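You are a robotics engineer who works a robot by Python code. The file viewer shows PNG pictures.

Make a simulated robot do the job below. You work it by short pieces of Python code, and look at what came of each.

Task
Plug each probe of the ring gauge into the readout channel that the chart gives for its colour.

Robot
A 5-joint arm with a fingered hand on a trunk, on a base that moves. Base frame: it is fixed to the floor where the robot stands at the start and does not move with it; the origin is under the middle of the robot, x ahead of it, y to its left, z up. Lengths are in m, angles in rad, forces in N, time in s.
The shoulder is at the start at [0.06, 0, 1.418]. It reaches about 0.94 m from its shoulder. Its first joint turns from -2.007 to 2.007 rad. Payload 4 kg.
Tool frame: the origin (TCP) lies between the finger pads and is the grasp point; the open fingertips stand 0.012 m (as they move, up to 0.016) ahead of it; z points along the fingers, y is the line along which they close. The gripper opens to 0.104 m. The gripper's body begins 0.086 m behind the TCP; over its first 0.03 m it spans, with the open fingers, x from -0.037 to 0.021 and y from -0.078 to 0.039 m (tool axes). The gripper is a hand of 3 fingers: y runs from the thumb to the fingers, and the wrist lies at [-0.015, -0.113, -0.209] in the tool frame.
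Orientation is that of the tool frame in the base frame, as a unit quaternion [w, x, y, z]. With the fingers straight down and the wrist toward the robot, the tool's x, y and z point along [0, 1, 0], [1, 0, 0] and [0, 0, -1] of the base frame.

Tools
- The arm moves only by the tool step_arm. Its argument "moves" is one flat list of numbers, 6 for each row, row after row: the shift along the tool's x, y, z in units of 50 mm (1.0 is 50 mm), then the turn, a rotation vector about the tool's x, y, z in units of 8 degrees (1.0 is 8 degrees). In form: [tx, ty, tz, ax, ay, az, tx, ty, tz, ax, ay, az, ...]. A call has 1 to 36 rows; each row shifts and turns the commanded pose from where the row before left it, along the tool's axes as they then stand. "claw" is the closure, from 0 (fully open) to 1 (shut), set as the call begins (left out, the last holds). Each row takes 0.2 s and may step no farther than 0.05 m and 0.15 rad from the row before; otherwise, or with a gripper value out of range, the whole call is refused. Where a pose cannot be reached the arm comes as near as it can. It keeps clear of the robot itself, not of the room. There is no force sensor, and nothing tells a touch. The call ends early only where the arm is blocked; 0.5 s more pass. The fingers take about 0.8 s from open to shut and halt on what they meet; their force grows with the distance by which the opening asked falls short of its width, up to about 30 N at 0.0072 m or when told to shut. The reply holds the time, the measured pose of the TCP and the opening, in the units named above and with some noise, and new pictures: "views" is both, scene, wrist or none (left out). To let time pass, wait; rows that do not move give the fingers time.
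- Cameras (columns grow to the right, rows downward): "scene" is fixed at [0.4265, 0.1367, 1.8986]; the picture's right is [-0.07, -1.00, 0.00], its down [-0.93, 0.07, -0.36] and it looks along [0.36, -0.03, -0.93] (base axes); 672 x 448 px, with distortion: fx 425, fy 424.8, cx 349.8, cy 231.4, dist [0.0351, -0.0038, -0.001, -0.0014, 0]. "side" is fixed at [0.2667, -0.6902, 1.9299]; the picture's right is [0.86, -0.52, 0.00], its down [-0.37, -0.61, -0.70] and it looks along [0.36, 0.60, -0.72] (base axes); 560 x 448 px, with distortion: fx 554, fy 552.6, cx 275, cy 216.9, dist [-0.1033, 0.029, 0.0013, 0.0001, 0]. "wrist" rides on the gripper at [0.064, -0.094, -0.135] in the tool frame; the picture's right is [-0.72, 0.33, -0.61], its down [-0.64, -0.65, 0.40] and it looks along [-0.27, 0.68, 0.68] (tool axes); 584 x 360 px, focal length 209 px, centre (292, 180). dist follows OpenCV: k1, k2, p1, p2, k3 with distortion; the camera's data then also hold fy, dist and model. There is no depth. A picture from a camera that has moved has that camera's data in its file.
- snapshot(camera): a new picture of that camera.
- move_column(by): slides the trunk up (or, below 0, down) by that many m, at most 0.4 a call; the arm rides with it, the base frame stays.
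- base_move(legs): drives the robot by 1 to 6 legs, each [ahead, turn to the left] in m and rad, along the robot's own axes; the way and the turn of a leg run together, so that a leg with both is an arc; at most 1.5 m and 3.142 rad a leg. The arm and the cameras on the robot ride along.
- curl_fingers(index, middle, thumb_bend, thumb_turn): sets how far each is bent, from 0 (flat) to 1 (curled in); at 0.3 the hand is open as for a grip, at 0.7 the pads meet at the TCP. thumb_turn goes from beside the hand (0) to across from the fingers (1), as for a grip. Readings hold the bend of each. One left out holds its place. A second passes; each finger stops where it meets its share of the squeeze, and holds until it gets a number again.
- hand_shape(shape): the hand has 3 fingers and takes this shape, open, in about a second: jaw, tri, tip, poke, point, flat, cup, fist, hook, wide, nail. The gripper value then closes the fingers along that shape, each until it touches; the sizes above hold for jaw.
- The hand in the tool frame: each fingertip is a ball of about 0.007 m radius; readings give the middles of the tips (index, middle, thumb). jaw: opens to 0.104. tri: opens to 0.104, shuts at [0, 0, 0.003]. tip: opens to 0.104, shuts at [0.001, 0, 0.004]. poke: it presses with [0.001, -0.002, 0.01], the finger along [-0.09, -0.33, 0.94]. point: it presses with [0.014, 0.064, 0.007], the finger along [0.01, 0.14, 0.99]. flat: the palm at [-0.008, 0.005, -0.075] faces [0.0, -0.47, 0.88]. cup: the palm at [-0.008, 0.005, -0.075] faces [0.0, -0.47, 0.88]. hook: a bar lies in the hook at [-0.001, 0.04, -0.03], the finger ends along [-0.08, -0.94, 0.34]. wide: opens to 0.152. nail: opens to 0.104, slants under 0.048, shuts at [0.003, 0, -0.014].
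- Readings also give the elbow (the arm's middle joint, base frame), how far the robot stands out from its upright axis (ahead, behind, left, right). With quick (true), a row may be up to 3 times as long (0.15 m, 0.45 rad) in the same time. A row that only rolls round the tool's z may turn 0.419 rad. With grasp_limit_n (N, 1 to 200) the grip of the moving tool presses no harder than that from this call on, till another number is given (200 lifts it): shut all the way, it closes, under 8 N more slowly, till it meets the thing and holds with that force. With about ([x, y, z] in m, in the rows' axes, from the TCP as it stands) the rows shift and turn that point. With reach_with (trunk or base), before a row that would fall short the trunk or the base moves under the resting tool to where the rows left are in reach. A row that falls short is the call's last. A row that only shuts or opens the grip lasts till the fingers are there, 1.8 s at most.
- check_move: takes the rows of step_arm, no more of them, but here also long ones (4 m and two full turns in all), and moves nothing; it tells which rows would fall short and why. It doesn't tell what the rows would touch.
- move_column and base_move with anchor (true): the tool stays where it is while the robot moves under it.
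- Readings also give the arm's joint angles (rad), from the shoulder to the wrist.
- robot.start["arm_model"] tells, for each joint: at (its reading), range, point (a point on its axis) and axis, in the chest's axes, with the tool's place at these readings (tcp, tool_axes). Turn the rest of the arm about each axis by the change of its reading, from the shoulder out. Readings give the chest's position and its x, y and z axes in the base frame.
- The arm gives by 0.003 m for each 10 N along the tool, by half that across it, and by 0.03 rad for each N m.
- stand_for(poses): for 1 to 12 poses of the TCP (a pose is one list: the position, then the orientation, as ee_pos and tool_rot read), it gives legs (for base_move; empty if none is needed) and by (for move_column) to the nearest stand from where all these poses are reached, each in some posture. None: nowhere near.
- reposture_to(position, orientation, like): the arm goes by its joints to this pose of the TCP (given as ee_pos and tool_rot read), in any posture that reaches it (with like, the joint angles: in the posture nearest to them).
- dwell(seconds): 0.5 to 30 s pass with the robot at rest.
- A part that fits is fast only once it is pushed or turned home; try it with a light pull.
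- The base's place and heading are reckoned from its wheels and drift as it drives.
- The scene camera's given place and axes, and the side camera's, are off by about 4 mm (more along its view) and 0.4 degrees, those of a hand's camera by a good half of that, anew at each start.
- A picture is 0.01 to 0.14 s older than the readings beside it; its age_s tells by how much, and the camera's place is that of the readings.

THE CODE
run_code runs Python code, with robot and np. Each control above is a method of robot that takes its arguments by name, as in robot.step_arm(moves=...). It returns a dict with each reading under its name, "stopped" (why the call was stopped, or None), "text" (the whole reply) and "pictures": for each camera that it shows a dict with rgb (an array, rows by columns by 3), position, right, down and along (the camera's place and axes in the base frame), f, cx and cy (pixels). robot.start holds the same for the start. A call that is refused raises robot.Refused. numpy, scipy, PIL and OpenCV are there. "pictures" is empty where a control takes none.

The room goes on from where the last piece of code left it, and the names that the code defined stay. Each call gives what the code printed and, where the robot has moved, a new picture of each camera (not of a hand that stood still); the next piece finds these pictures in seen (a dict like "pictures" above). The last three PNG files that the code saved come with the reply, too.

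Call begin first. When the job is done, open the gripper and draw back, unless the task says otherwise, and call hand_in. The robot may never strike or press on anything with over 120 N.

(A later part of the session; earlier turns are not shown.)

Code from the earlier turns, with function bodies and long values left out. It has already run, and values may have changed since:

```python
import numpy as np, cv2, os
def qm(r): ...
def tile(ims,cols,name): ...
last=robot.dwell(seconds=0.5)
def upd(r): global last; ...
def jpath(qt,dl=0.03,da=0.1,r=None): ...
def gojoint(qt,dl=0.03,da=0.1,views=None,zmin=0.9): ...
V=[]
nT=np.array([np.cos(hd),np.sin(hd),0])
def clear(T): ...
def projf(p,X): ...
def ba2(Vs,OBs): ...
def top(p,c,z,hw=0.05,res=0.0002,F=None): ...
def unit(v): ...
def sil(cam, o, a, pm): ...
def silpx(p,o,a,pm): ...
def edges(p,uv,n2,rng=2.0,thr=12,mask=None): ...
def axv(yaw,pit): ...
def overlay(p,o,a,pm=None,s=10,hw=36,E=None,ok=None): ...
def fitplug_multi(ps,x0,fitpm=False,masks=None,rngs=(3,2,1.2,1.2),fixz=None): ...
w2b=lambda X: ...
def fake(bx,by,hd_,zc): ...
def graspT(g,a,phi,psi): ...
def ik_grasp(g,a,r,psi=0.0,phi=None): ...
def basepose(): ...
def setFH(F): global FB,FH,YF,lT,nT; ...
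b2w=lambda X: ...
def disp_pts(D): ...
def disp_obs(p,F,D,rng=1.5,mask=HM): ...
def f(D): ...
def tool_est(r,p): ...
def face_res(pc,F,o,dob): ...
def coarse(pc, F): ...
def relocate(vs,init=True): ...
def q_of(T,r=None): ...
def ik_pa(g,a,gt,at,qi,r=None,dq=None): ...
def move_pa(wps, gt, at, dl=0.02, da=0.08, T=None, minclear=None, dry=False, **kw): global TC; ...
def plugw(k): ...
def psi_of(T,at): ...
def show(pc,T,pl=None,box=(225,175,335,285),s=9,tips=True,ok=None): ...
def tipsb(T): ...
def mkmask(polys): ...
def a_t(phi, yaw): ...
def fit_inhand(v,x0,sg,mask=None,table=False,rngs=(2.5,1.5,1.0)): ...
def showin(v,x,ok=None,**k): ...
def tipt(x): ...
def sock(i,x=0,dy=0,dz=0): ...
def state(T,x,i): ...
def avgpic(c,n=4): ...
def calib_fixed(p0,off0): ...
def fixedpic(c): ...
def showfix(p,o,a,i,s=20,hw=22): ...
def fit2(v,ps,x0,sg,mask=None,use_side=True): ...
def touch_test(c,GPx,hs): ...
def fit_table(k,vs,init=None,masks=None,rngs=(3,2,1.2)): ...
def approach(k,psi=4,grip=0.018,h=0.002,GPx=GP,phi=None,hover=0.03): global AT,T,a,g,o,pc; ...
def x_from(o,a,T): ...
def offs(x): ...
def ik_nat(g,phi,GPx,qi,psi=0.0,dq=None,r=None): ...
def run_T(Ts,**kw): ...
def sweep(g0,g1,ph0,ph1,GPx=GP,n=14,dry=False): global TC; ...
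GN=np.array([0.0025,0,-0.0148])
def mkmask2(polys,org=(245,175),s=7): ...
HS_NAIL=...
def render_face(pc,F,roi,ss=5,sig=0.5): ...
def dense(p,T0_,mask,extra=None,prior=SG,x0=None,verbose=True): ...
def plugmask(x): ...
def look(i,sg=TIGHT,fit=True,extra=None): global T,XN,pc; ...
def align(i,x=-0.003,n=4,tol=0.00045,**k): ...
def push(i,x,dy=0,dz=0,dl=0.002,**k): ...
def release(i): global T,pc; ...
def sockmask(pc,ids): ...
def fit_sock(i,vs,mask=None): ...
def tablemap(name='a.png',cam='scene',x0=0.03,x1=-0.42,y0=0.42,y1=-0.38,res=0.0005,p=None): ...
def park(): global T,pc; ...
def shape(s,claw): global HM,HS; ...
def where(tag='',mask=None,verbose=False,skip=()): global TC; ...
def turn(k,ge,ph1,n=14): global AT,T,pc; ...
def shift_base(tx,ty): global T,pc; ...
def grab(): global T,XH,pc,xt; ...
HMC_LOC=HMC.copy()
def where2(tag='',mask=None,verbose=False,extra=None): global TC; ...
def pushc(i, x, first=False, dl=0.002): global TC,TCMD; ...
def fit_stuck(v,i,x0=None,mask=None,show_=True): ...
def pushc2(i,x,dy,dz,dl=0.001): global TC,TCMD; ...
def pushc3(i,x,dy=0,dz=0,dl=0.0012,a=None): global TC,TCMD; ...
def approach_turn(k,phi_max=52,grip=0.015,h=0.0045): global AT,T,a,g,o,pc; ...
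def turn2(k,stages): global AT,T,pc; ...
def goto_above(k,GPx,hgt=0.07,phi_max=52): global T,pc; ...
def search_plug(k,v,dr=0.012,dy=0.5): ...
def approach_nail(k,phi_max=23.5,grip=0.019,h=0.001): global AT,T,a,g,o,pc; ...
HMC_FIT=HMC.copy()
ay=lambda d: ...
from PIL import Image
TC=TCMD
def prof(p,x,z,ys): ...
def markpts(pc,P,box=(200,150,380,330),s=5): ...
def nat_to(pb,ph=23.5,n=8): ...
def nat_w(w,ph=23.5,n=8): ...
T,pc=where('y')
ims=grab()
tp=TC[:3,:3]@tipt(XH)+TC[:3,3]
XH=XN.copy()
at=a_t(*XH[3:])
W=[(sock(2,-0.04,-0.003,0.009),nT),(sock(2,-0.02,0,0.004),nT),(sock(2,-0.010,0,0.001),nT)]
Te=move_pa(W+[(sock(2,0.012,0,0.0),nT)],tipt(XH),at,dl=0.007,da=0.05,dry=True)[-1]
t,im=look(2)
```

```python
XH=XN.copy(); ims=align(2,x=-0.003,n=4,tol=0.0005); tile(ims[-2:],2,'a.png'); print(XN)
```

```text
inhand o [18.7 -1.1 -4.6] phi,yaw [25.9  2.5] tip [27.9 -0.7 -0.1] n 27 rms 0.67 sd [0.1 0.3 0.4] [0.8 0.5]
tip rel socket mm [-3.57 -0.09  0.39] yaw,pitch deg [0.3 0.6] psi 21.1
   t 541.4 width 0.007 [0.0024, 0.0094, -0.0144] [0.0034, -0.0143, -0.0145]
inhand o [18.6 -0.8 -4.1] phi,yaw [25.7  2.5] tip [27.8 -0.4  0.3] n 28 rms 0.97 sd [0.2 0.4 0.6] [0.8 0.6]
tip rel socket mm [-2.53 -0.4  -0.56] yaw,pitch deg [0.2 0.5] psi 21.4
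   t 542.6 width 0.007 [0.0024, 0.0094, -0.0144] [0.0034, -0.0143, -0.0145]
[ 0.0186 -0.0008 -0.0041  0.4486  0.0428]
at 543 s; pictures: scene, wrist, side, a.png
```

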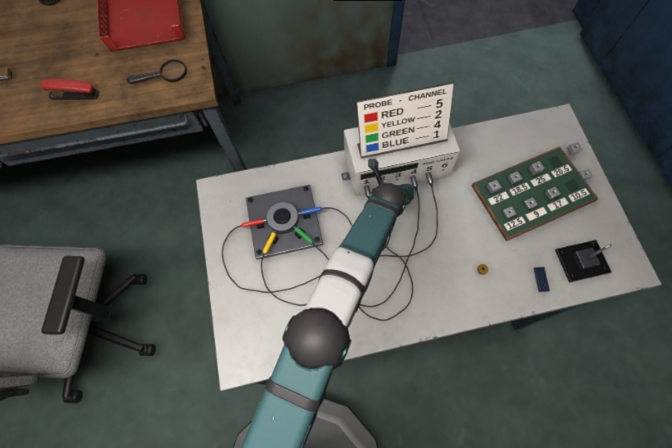

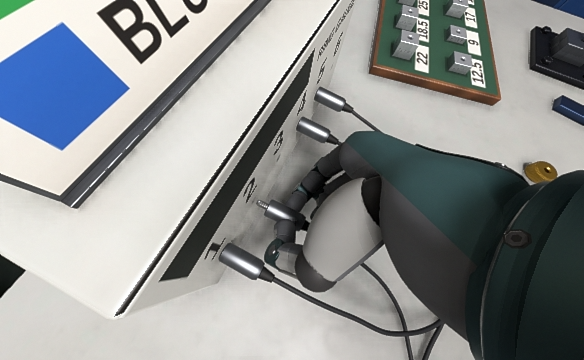

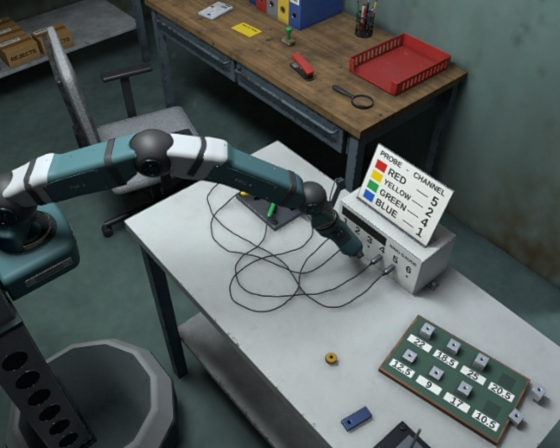

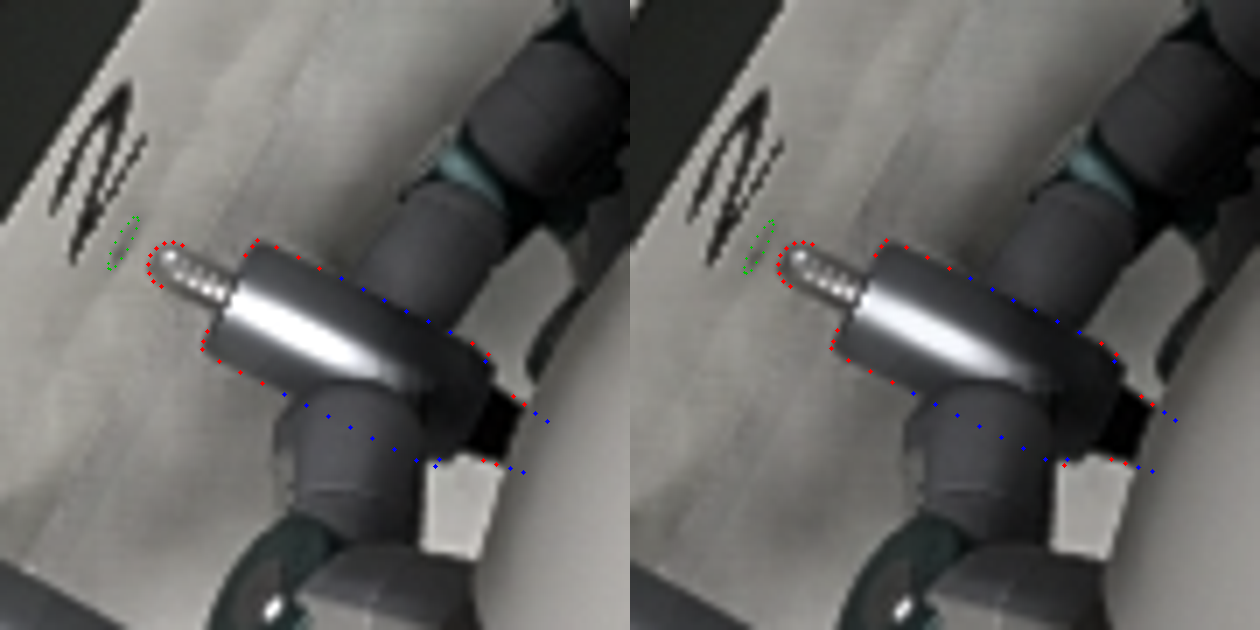

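```python
TCMD=TC.copy(); ims=[]
im=pushc3(2,0.0035,0.0,0.0004,a=ay(-1))
xs,im2=fit_stuck(V[-1],2,x0=[-0.007,0,0,np.radians(-1),0]); ims+=[im,im2]
tile(ims,2,'a.png')
```

```text
tip rel socket mm [ 2.75 -1.43  0.13] yaw,pitch deg [-1.  -0.1] psi 22.1
   t 544.7 width 0.0062 [0.0034, 0.0088, -0.0132] [0.0019, -0.0122, -0.0142]
   lag mm (box axes) [-0.75 -1.43 -0.27] tips [[-24.4, -11.4, -3.4], [-27.0, 7.9, 4.7]] clear (np.float64(0.017), np.float64(0.051), np.float64(0.035))
gap, dy, dz mm [-7.97 -0.55 -0.02] yaw,pitch [ 0.3 -2.4] sd [0.   0.38 0.49] [1.7 1.7] n 12
at 545 s; pictures: scene, wrist, side, a.png
```

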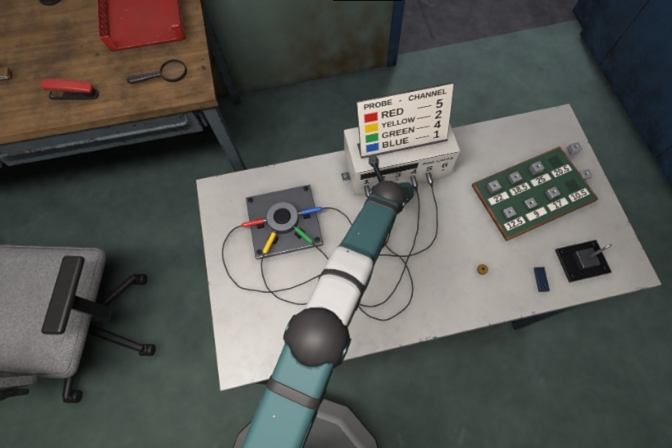

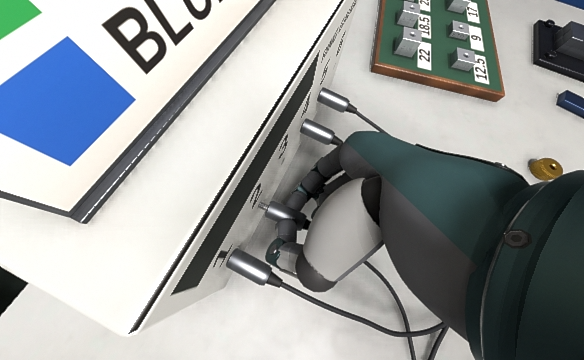

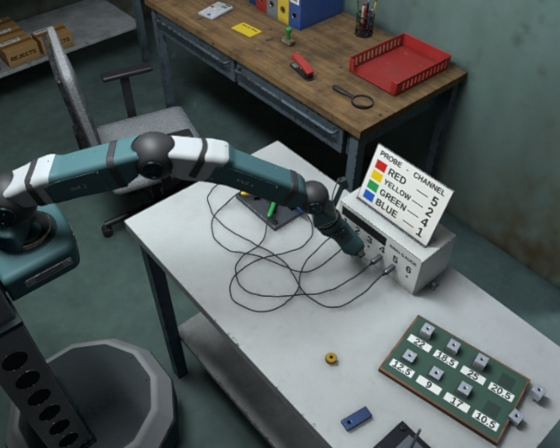

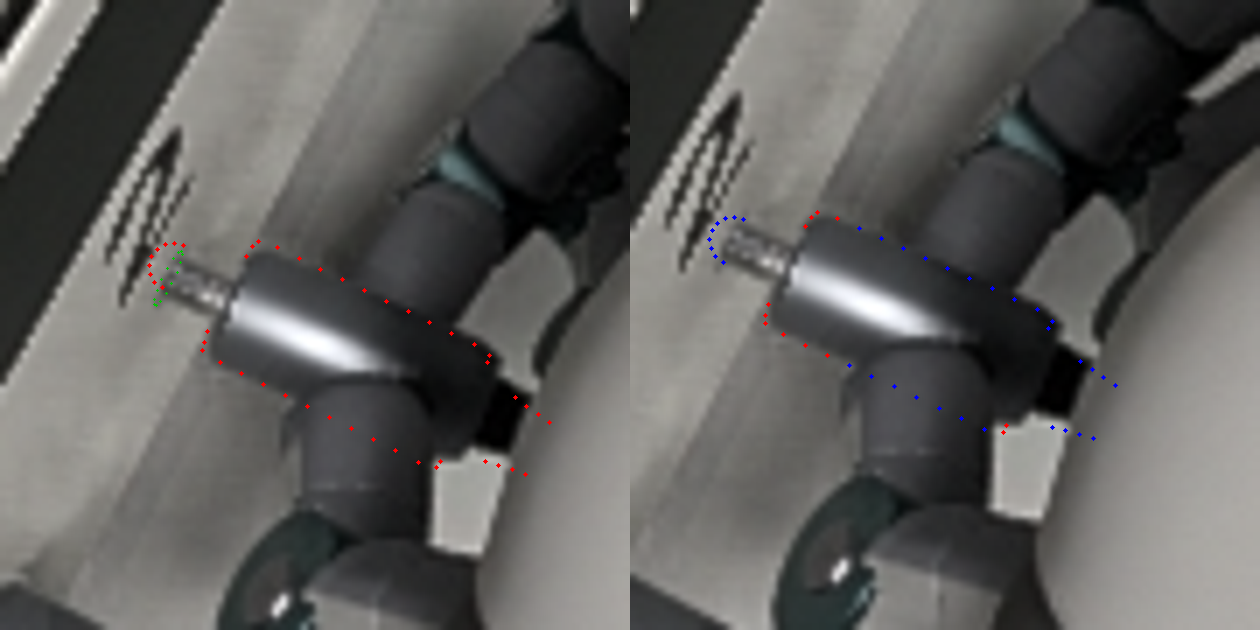

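```python
xs,im2=fit_stuck(V[-1],2,x0=[-0.008,0,0,np.radians(3),np.radians(1)])
for v in V[-4:]: fit_sock(1,[v],mask=HMC_LOC)
Image.fromarray(np.hstack([im2,cv2.resize(V[-1]['pc']['rgb'][190:295,210:315],None,fx=6,fy=6,interpolation=cv2.INTER_CUBIC)])).save('a.png')
print(last['bend'])
```

```text
gap, dy, dz mm [-7.99 -0.49 -0.31] yaw,pitch [ 1.7 -2.1] sd [0.4  0.19 0.61] [0.9 3.9] n 15
socket 1 plug front mm [-0.75 -0.06 -1.66] yaw,pitch [-1.1 -7.2] n 39
socket 1 plug front mm [-0.77 -0.01 -1.8 ] yaw,pitch [-0.8 -7.2] n 33
socket 1 plug front mm [-0.88 -0.01 -1.55] yaw,pitch [-0.6 -7.8] n 31
socket 1 plug front mm [-0.97  0.01 -1.15] yaw,pitch [-0.2 -8.2] n 30
[0.75, 1.0, 0.5, 1.0]
at 545 s; pictures: a.png
```

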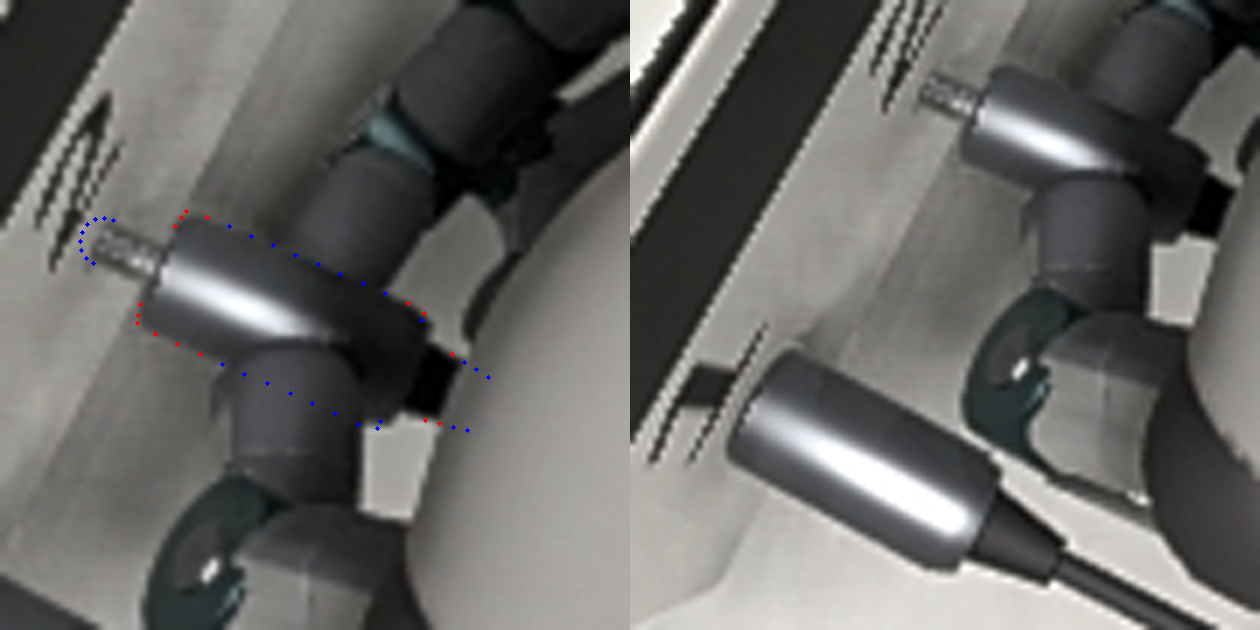

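```python
ims=[]
im=pushc3(2,0.0055,0.0012,0.0005,a=ay(-1.5))
xs,im2=fit_stuck(V[-1],2,x0=[-0.0065,0,0,np.radians(0),0]); ims+=[im,im2]
tile(ims,2,'a.png')
```

```text
tip rel socket mm [ 4.26  0.42 -0.52] yaw,pitch deg [-1.8  0. ] psi 22.7
   t 545.9 width 0.006 [0.0037, 0.0095, -0.0131] [0.0023, -0.0122, -0.0146]
   lag mm (box axes) [-1.24 -0.78 -1.02] tips [[-22.7, -9.8, -4.5], [-25.1, 9.9, 4.5]] clear (np.float64(0.016), np.float64(0.05), np.float64(0.033))
gap, dy, dz mm [-6.31 -0.17 -0.01] yaw,pitch [-1.3  3.5] sd [0.2  0.18 0.48] [0.6 2.5] n 19
at 546 s; pictures: scene, wrist, side, a.png
```

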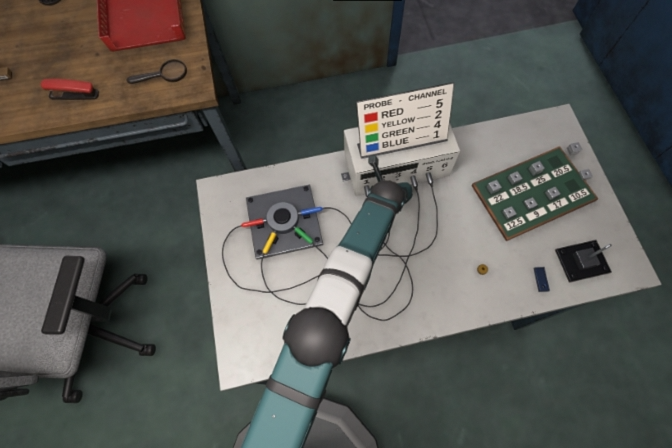

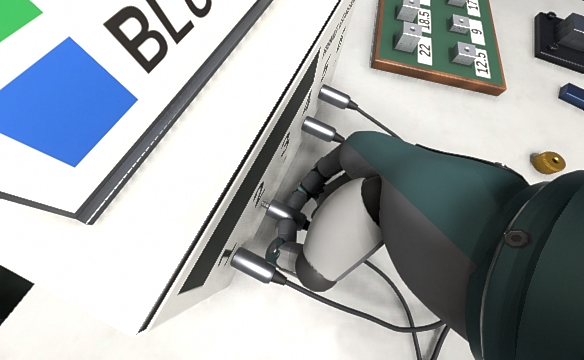

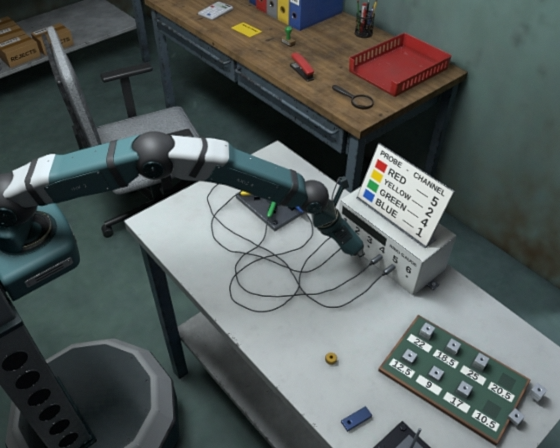

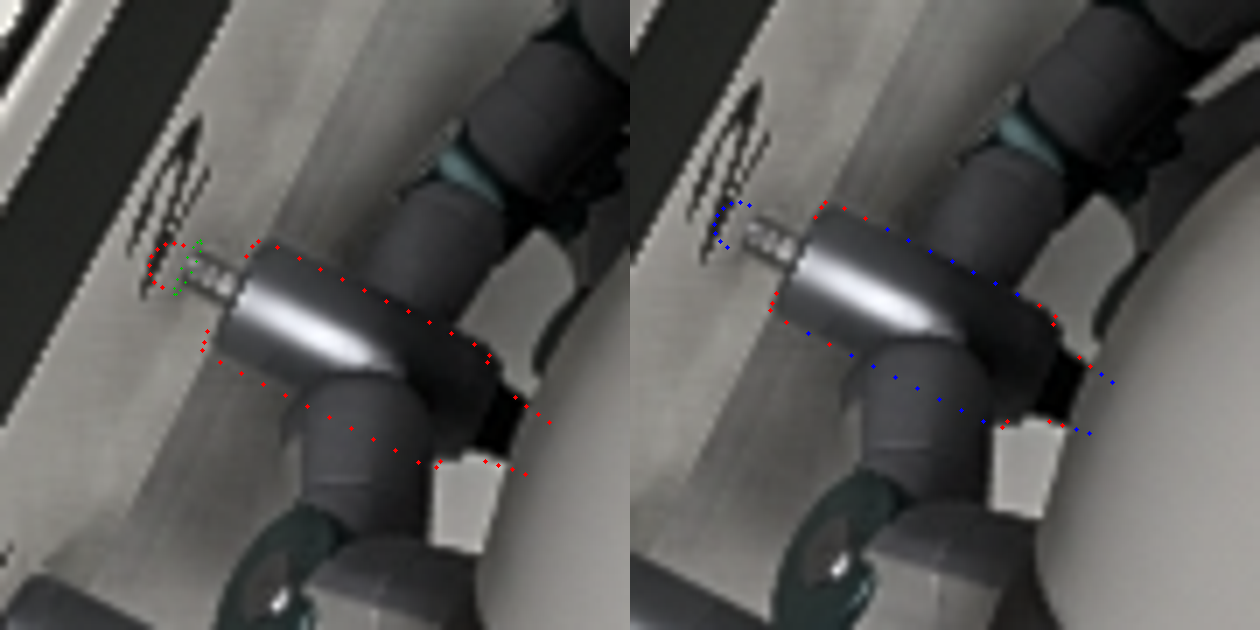

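```python
ims=[]
im=pushc3(2,0.0085,0.0010,0.0012,a=ay(-1.5))
xs,im2=fit_stuck(V[-1],2,x0=xs+[0.001,0,0,0,0]); ims+=[im,im2]
tile(ims,2,'a.png')
```

```text
tip rel socket mm [ 6.32 -0.73  0.48] yaw,pitch deg [-1.8  0.1] psi 22.8
   t 547.5 width 0.006 [0.0037, 0.0095, -0.0131] [0.0023, -0.0122, -0.0146]
   lag mm (box axes) [-2.18 -1.73 -0.72] tips [[-20.7, -10.9, -3.5], [-23.1, 8.8, 5.5]] clear (np.float64(0.014), np.float64(0.048), np.float64(0.034))
gap, dy, dz mm [-5.9  -0.57 -0.01] yaw,pitch [-0.8 -8.4] sd [0.21 0.19 0.49] [0.6 2.1] n 16
at 547 s; pictures: scene, wrist, side, a.png
```

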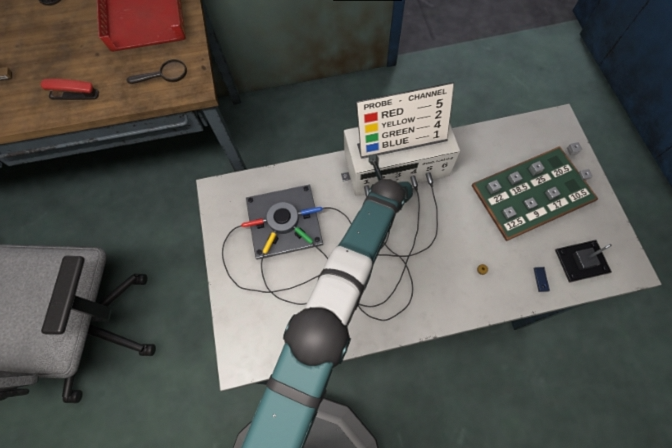

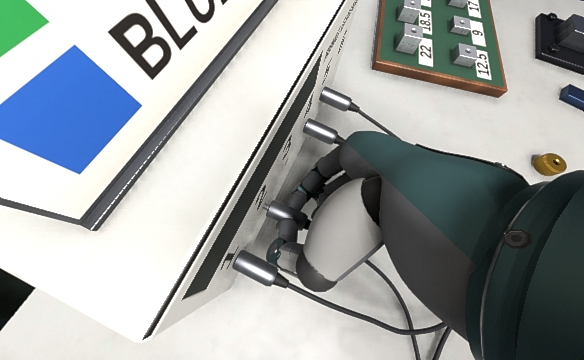

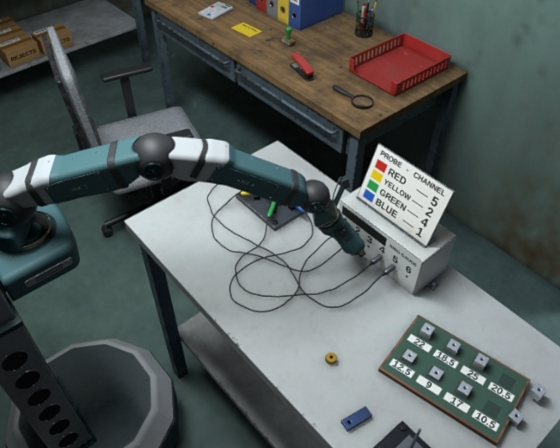

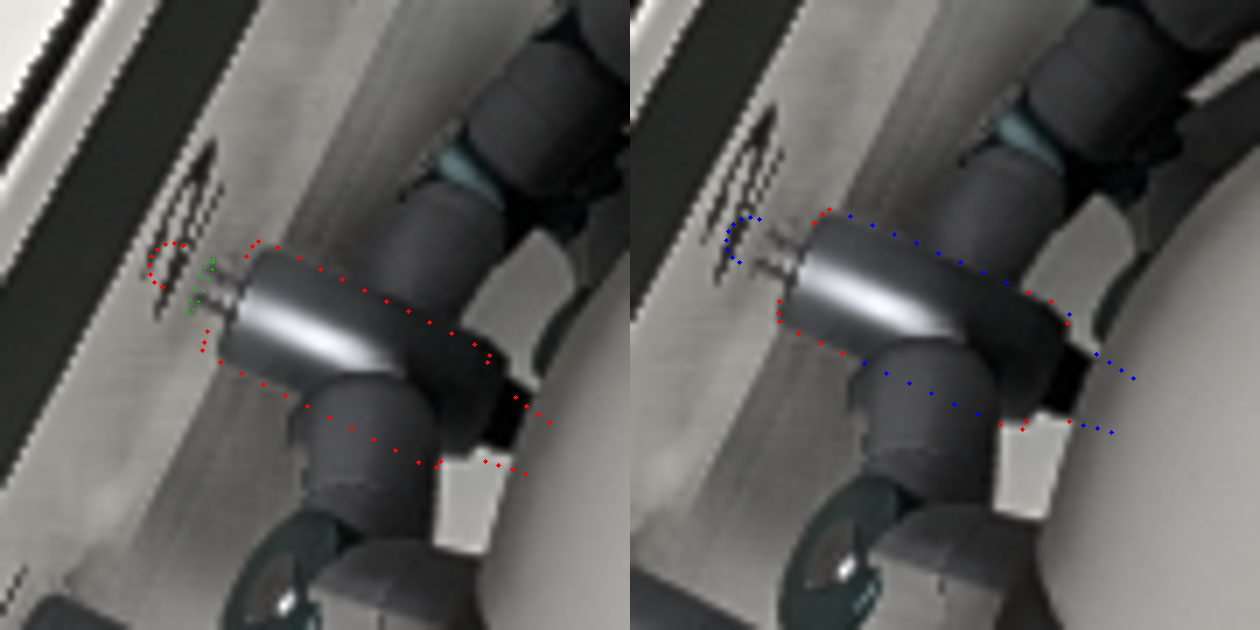

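```python
ims=[]
im=pushc3(2,0.011,0.0019,0.0011,a=ay(-1.5))
t_=w2b(T[:3,:3]@tipt(XH)+T[:3,3])[0]
xs,im2=fit_stuck(V[-1],2,x0=[t_-0.0113,-0.0003,0,0,np.radians(2)]); ims+=[im,im2]
tile(ims,2,'a.png')
```

```text
tip rel socket mm [9.05 0.33 0.57] yaw,pitch deg [-1.9  0.1] psi 23.0
   t 549.0 width 0.0059 [0.0044, 0.0104, -0.0134] [0.0023, -0.0122, -0.0146]
   lag mm (box axes) [-1.95 -1.57 -0.53] tips [[-17.5, -10.9, -3.2], [-20.3, 9.8, 5.6]] clear (np.float64(0.011), np.float64(0.046), np.float64(0.034))
gap, dy, dz mm [-3.16 -0.35 -0.22] yaw,pitch [-2.5 -7.9] sd [0.23 0.18 0.54] [0.6 2.6] n 18
at 549 s; pictures: scene, wrist, side, a.png
```

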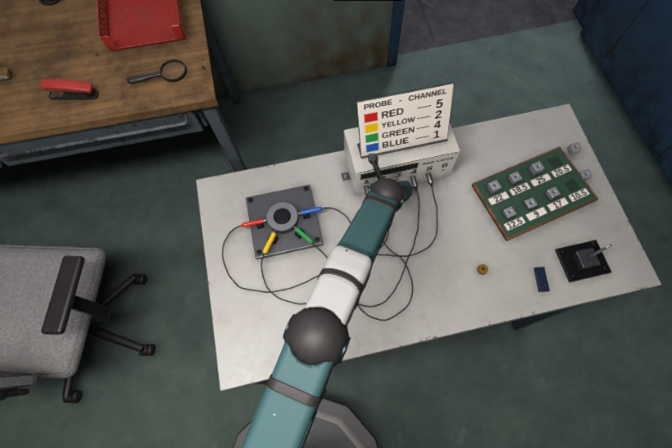

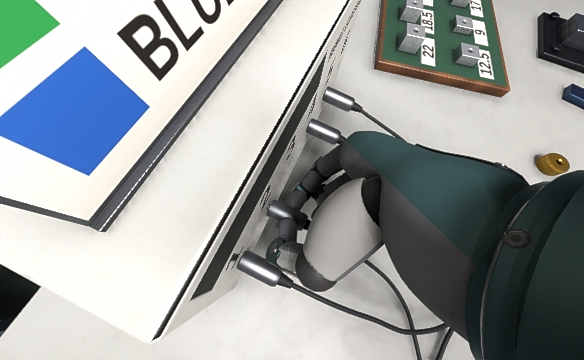

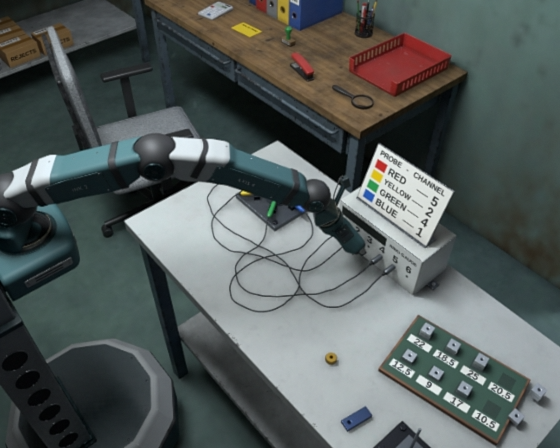

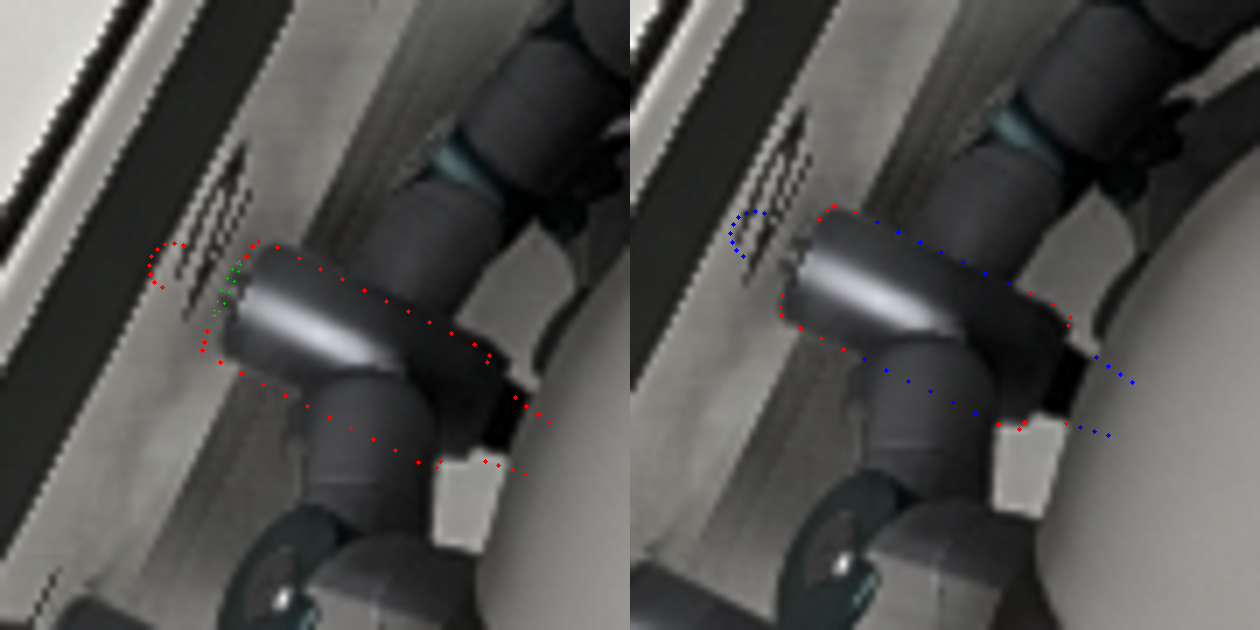

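```python
ims=[]
im=pushc3(2,0.0148,0.0015,0.0011,a=ay(-1.5))
t_=w2b(T[:3,:3]@tipt(XH)+T[:3,3])[0]
xs,im2=fit_stuck(V[-1],2,x0=[-0.0008,-0.0003,0,0,np.radians(1)]); ims+=[im,im2]
tile(ims,2,'a.png')
```

```text
tip rel socket mm [11.84 -0.1   0.15] yaw,pitch deg [-2.1 -0. ] psi 23.2
   t 550.4 width 0.007 [0.0027, 0.0095, -0.0139] [0.0018, -0.0117, -0.0165]
   lag mm (box axes) [-2.96 -1.6  -0.95] tips [[-16.5, -10.3, -3.7], [-18.8, 8.4, 6.4]] clear (np.float64(0.008), np.float64(0.043), np.float64(0.034))
gap, dy, dz mm [-0.35 -0.27 -0.24] yaw,pitch [-0.2 -2.2] sd [0.26 0.19 0.54] [0.9 3.6] n 15
at 550 s; pictures: scene, wrist, side, a.png
```

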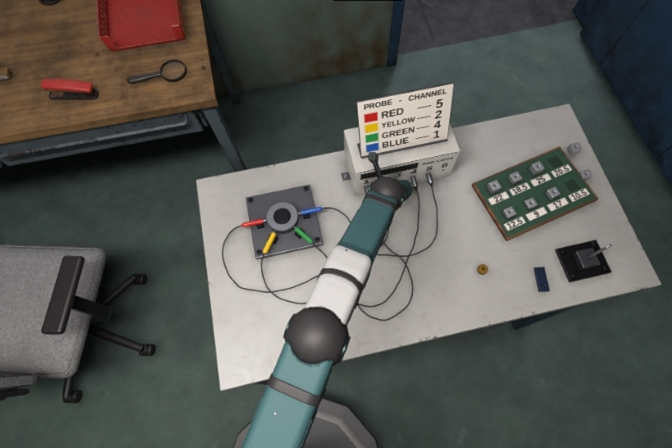

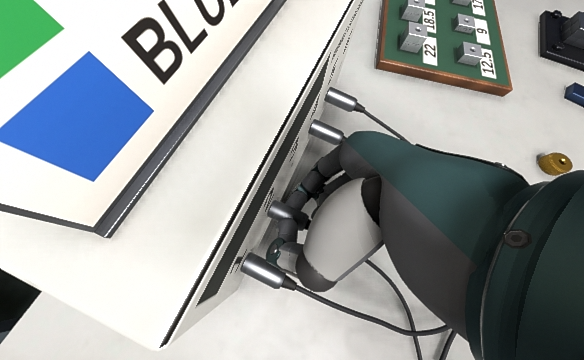

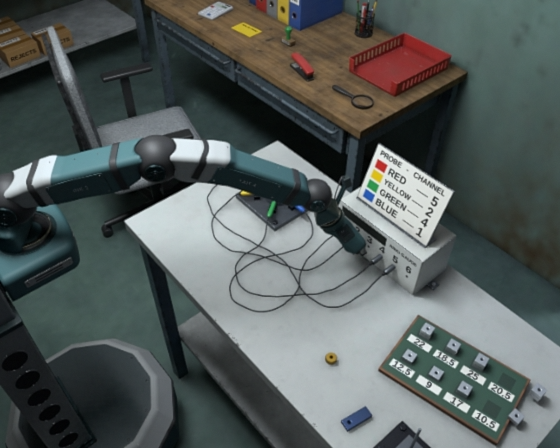

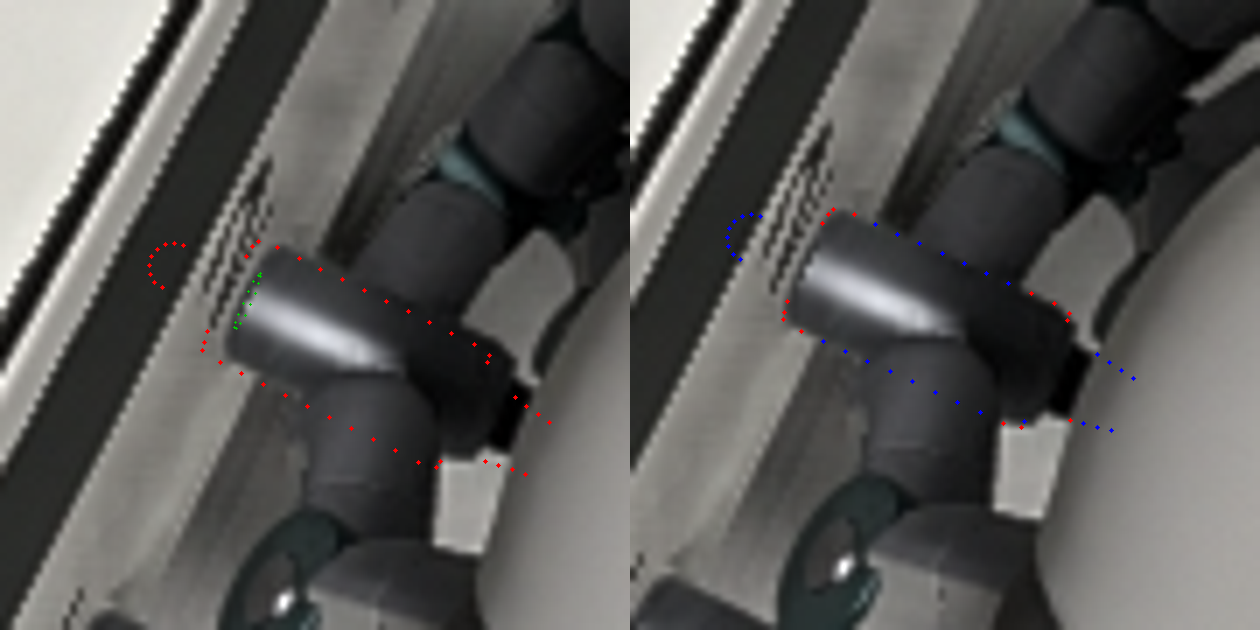

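```python
ims=[]
im=pushc3(2,0.0115,0.0010,0.0010,a=ay(-1.5))
upd(robot.step_arm(moves=[0]*6,claw=1.0,grasp_limit_n=4))
im=pushc3(2,0.0078,0.0008,0.0010,a=ay(-1.5))
xs,im2=fit_stuck(V[-1],2,x0=[-0.0008,-0.0003,0,0,0]); ims+=[im,im2]
im=pushc3(2,0.013,0.0008,0.0010,a=ay(-1.5))
xs,im2=fit_stuck(V[-1],2,x0=[-0.0008,-0.0003,0,0,0]); ims+=[im,im2]
tile(ims,2,'a.png')
```

```text
tip rel socket mm [10.99  0.16 -0.13] yaw,pitch deg [-2. -0.] psi 23.1
   t 551.8 width 0.007 [0.0034, 0.0094, -0.0144] [0.0032, -0.0133, -0.0163]
   lag mm (box axes) [-0.51 -0.84 -1.13] tips [[-16.9, -10.3, -3.2], [-18.4, 10.0, 7.2]] clear (np.float64(0.009), np.float64(0.043), np.float64(0.034))
tip rel socket mm [9.8  0.44 1.34] yaw,pitch deg [-1.9  0. ] psi 23.0
   t 554.0 width 0.0075 [0.003, 0.0105, -0.0133] [0.0029, -0.0147, -0.0143]
   lag mm (box axes) [ 2.   -0.36  0.34] tips [[-17.9, -10.6, -3.2], [-19.0, 12.3, 7.4]] clear (np.float64(0.01), np.float64(0.045), np.float64(0.035))
gap, dy, dz mm [-1.18 -0.1  -0.23] yaw,pitch [-4.3 -9. ] sd [0.18 0.16 0.54] [0.6 2.4] n 16
tip rel socket mm [12.12  0.15  1.02] yaw,pitch deg [-2.   0.1] psi 23.0
   t 555.9 width 0.0073 [0.003, 0.0105, -0.0133] [0.0029, -0.0147, -0.0143]
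   lag mm (box axes) [-0.88 -0.65  0.02] tips [[-15.6, -10.9, -3.5], [-16.6, 12.0, 7.1]] clear (np.float64(0.008), np.float64(0.043), np.float64(0.035))
gap, dy, dz mm [-1.15 -0.08 -0.29] yaw,pitch [-4.1 -8.9] sd [0.2  0.19 0.58] [0.8 2.7] n 15
at 556 s; pictures: scene, wrist, side, a.png
```

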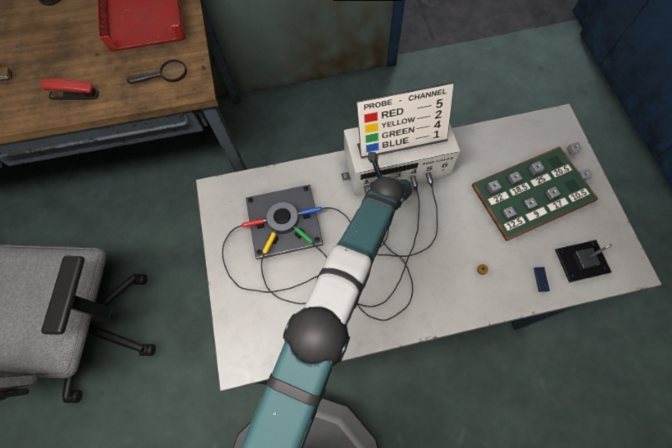

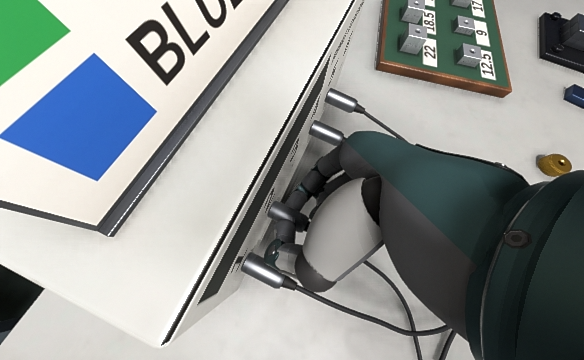

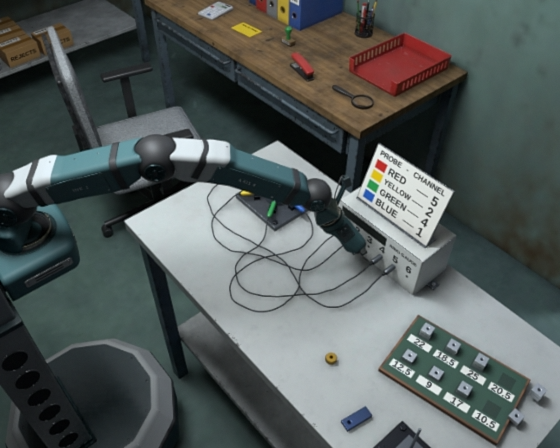

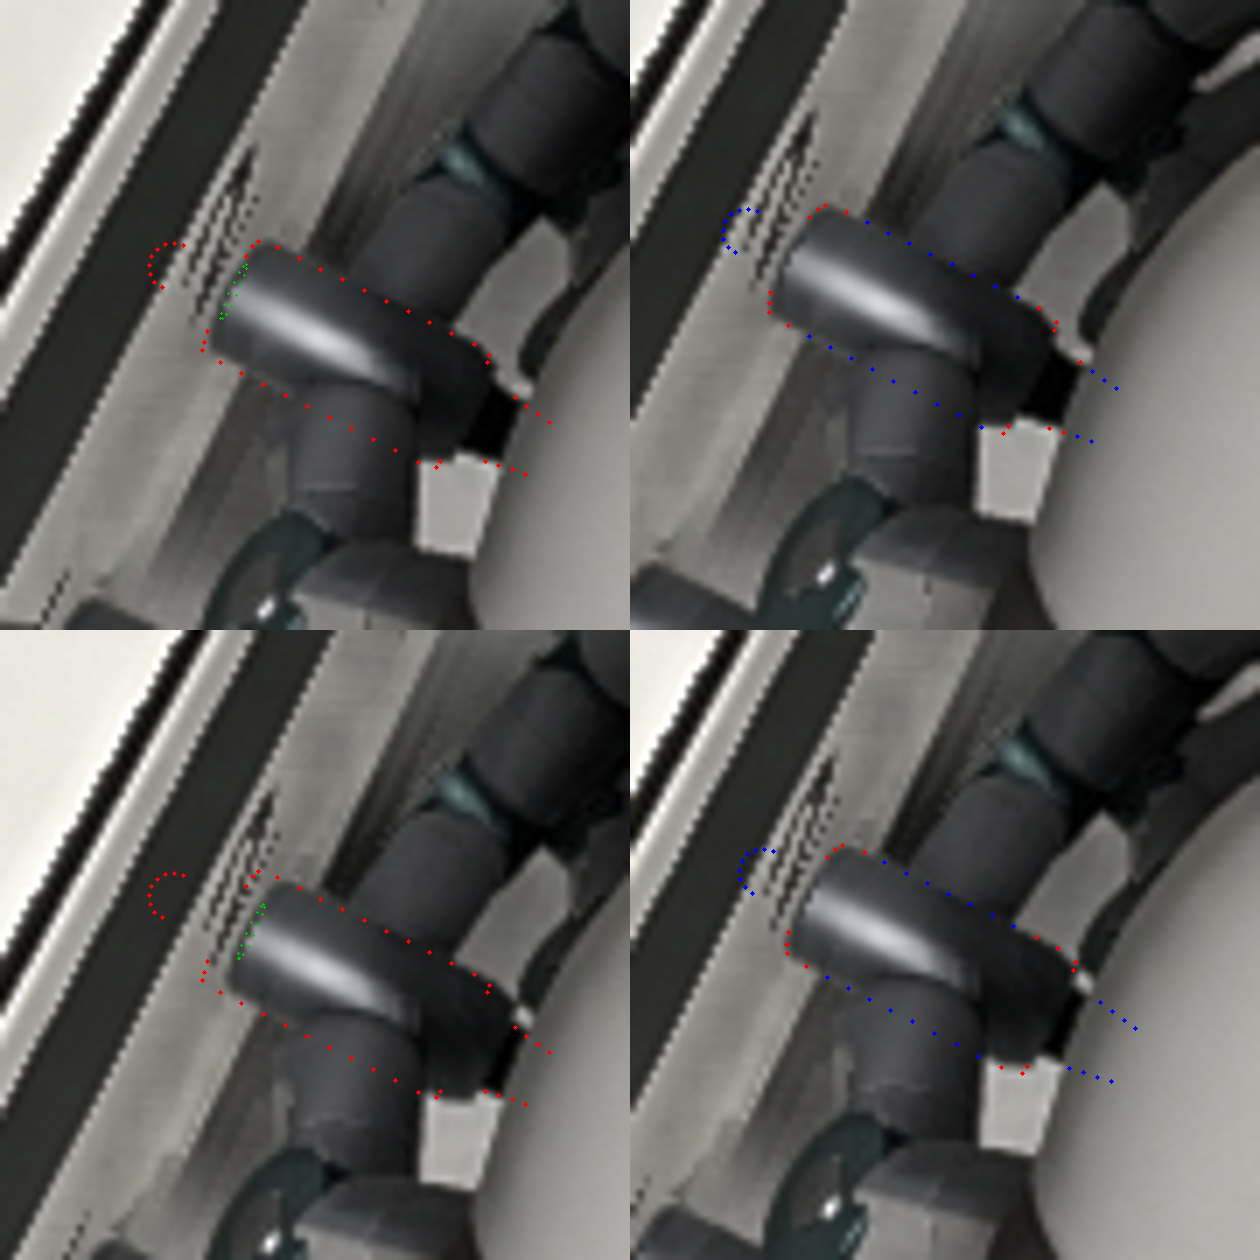

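```python
im=pushc3(2,0.0118,0.0005,0.0005,a=ay(-1.5))
TC=TCMD; release(2); IN=[1,2,4,5]
T,pc=where('rel'); VS=[V[-1]]
at=a_t(*XH[3:])
for pb,yw in [([-0.085,-0.045,0.035],0),([-0.095,-0.035,0.03],22),([-0.11,-0.10,0.035],18)]:
    move_pa([(b2w(pb),ay(yw))],GN,at,dl=0.015,minclear=(0.03,0.03,0.05)); upd(robot.dwell(seconds=0.5)); T,pc=where('ver'); VS.append(V[-1])
XS={i:fit_sock(i,VS) for i in IN}
ims=[]
for v in VS[1:]:
    u=projf(v['pc'],np.array([sock(1,-0.02),sock(5,-0.02)])); c=u.mean(0).astype(int)
    x0=max(0,c[0]-100); y0=max(0,c[1]-100)
    ims.append(cv2.resize(v['pc']['rgb'][y0:y0+200,x0:x0+200],None,fx=3,fy=3,interpolation=cv2.INTER_CUBIC))
tile(ims,3,'a.png')
```

```text
tip rel socket mm [11.78  0.01  1.09] yaw,pitch deg [-1.9  0.1] psi 23.0
   t 556.9 width 0.0074 [0.003, 0.0105, -0.0133] [0.0029, -0.0147, -0.0143]
   lag mm (box axes) [-0.02 -0.49  0.59] tips [[-15.9, -11.0, -3.4], [-17.0, 11.8, 7.2]] clear (np.float64(0.008), np.float64(0.043), np.float64(0.035))
0.0303 [[0.0017, 0.0216, -0.0147], [-0.0077, -0.0043, -0.0476], [0.0013, -0.0217, -0.0157]]
socket 1 plug front mm [-0.51 -0.03 -0.33] yaw,pitch [-1.5  1.1] n 153
socket 2 plug front mm [-0.51 -0.   -0.23] yaw,pitch [-2.7 -1.2] n 156
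socket 4 plug front mm [-0.73 -0.15 -0.38] yaw,pitch [-0.6  3. ] n 157
socket 5 plug front mm [-0.71 -0.35 -0.51] yaw,pitch [-1.   3.1] n 147
at 567 s; pictures: scene, wrist, side, a.png
```

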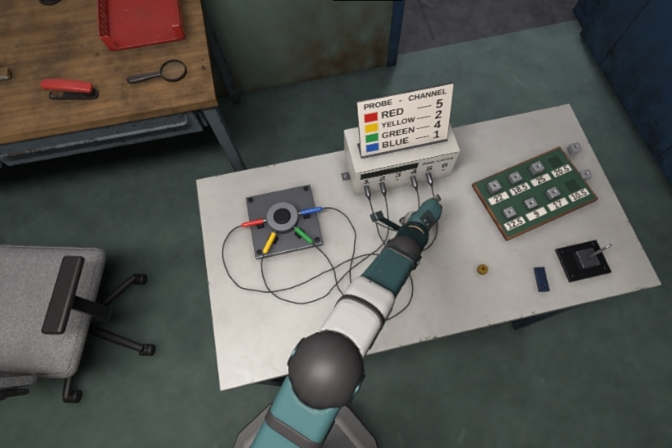

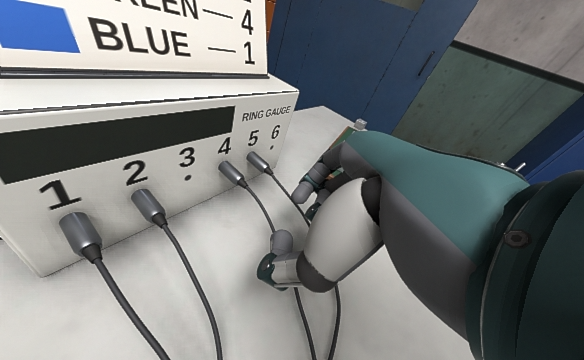

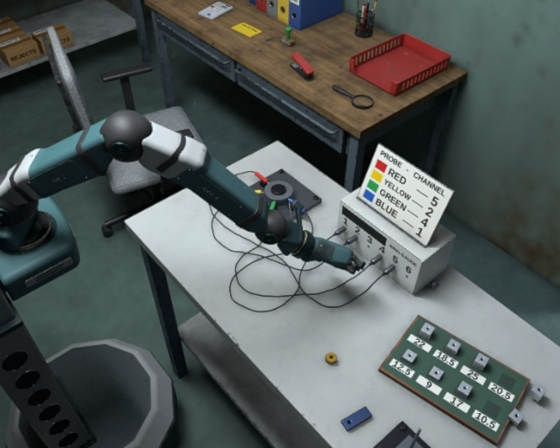

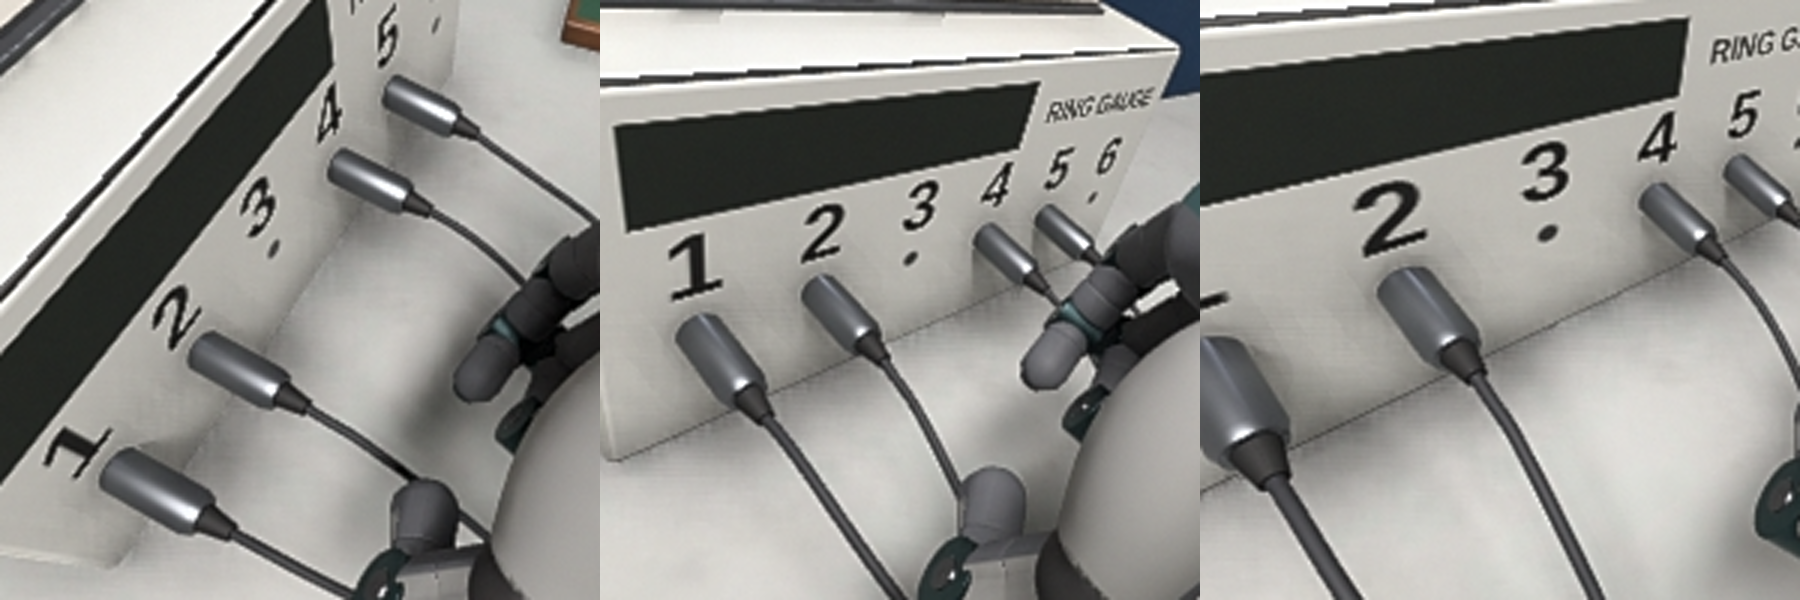

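```python
at=a_t(*XH[3:])
move_pa([(b2w([-0.14,-0.09,0.09]),ay(18)),(b2w([-0.17,-0.07,0.17]),ay(18))],GN,at,dl=0.02,minclear=(0.03,0.03,0.05))
upd(robot.hand_shape(shape='jaw')); upd(robot.step_arm(moves=[0]*6,claw=0.0,grasp_limit_n=200))
qt=qm(last).copy(); qt[0]=1.45; print(np.array([clear(t) for t in jpath(qt)]).min(0))
gojoint(qt); upd(robot.dwell(seconds=5)); print(w2b(last['ee_pos']),last['gripper_width'])
tablemap('a.png','scene',x0=0.06)
p=fixedpic('scene'); s0=robot.start['pictures']['scene']['rgb']; s1=p['rgb']
cmp_=np.vstack([cv2.resize(s[70:400,180:672].astype(np.uint8),None,fx=2.4,fy=2.4,interpolation=cv2.INTER_CUBIC) for s in (s0,s1)])
Image.fromarray(cmp_).save('b.png')
```

```text
[0.185 0.203 0.205]
[-0.5578 -0.2833  0.1568] 0.0981
at 579 s; pictures: scene, wrist, side, a.png, b.png
```

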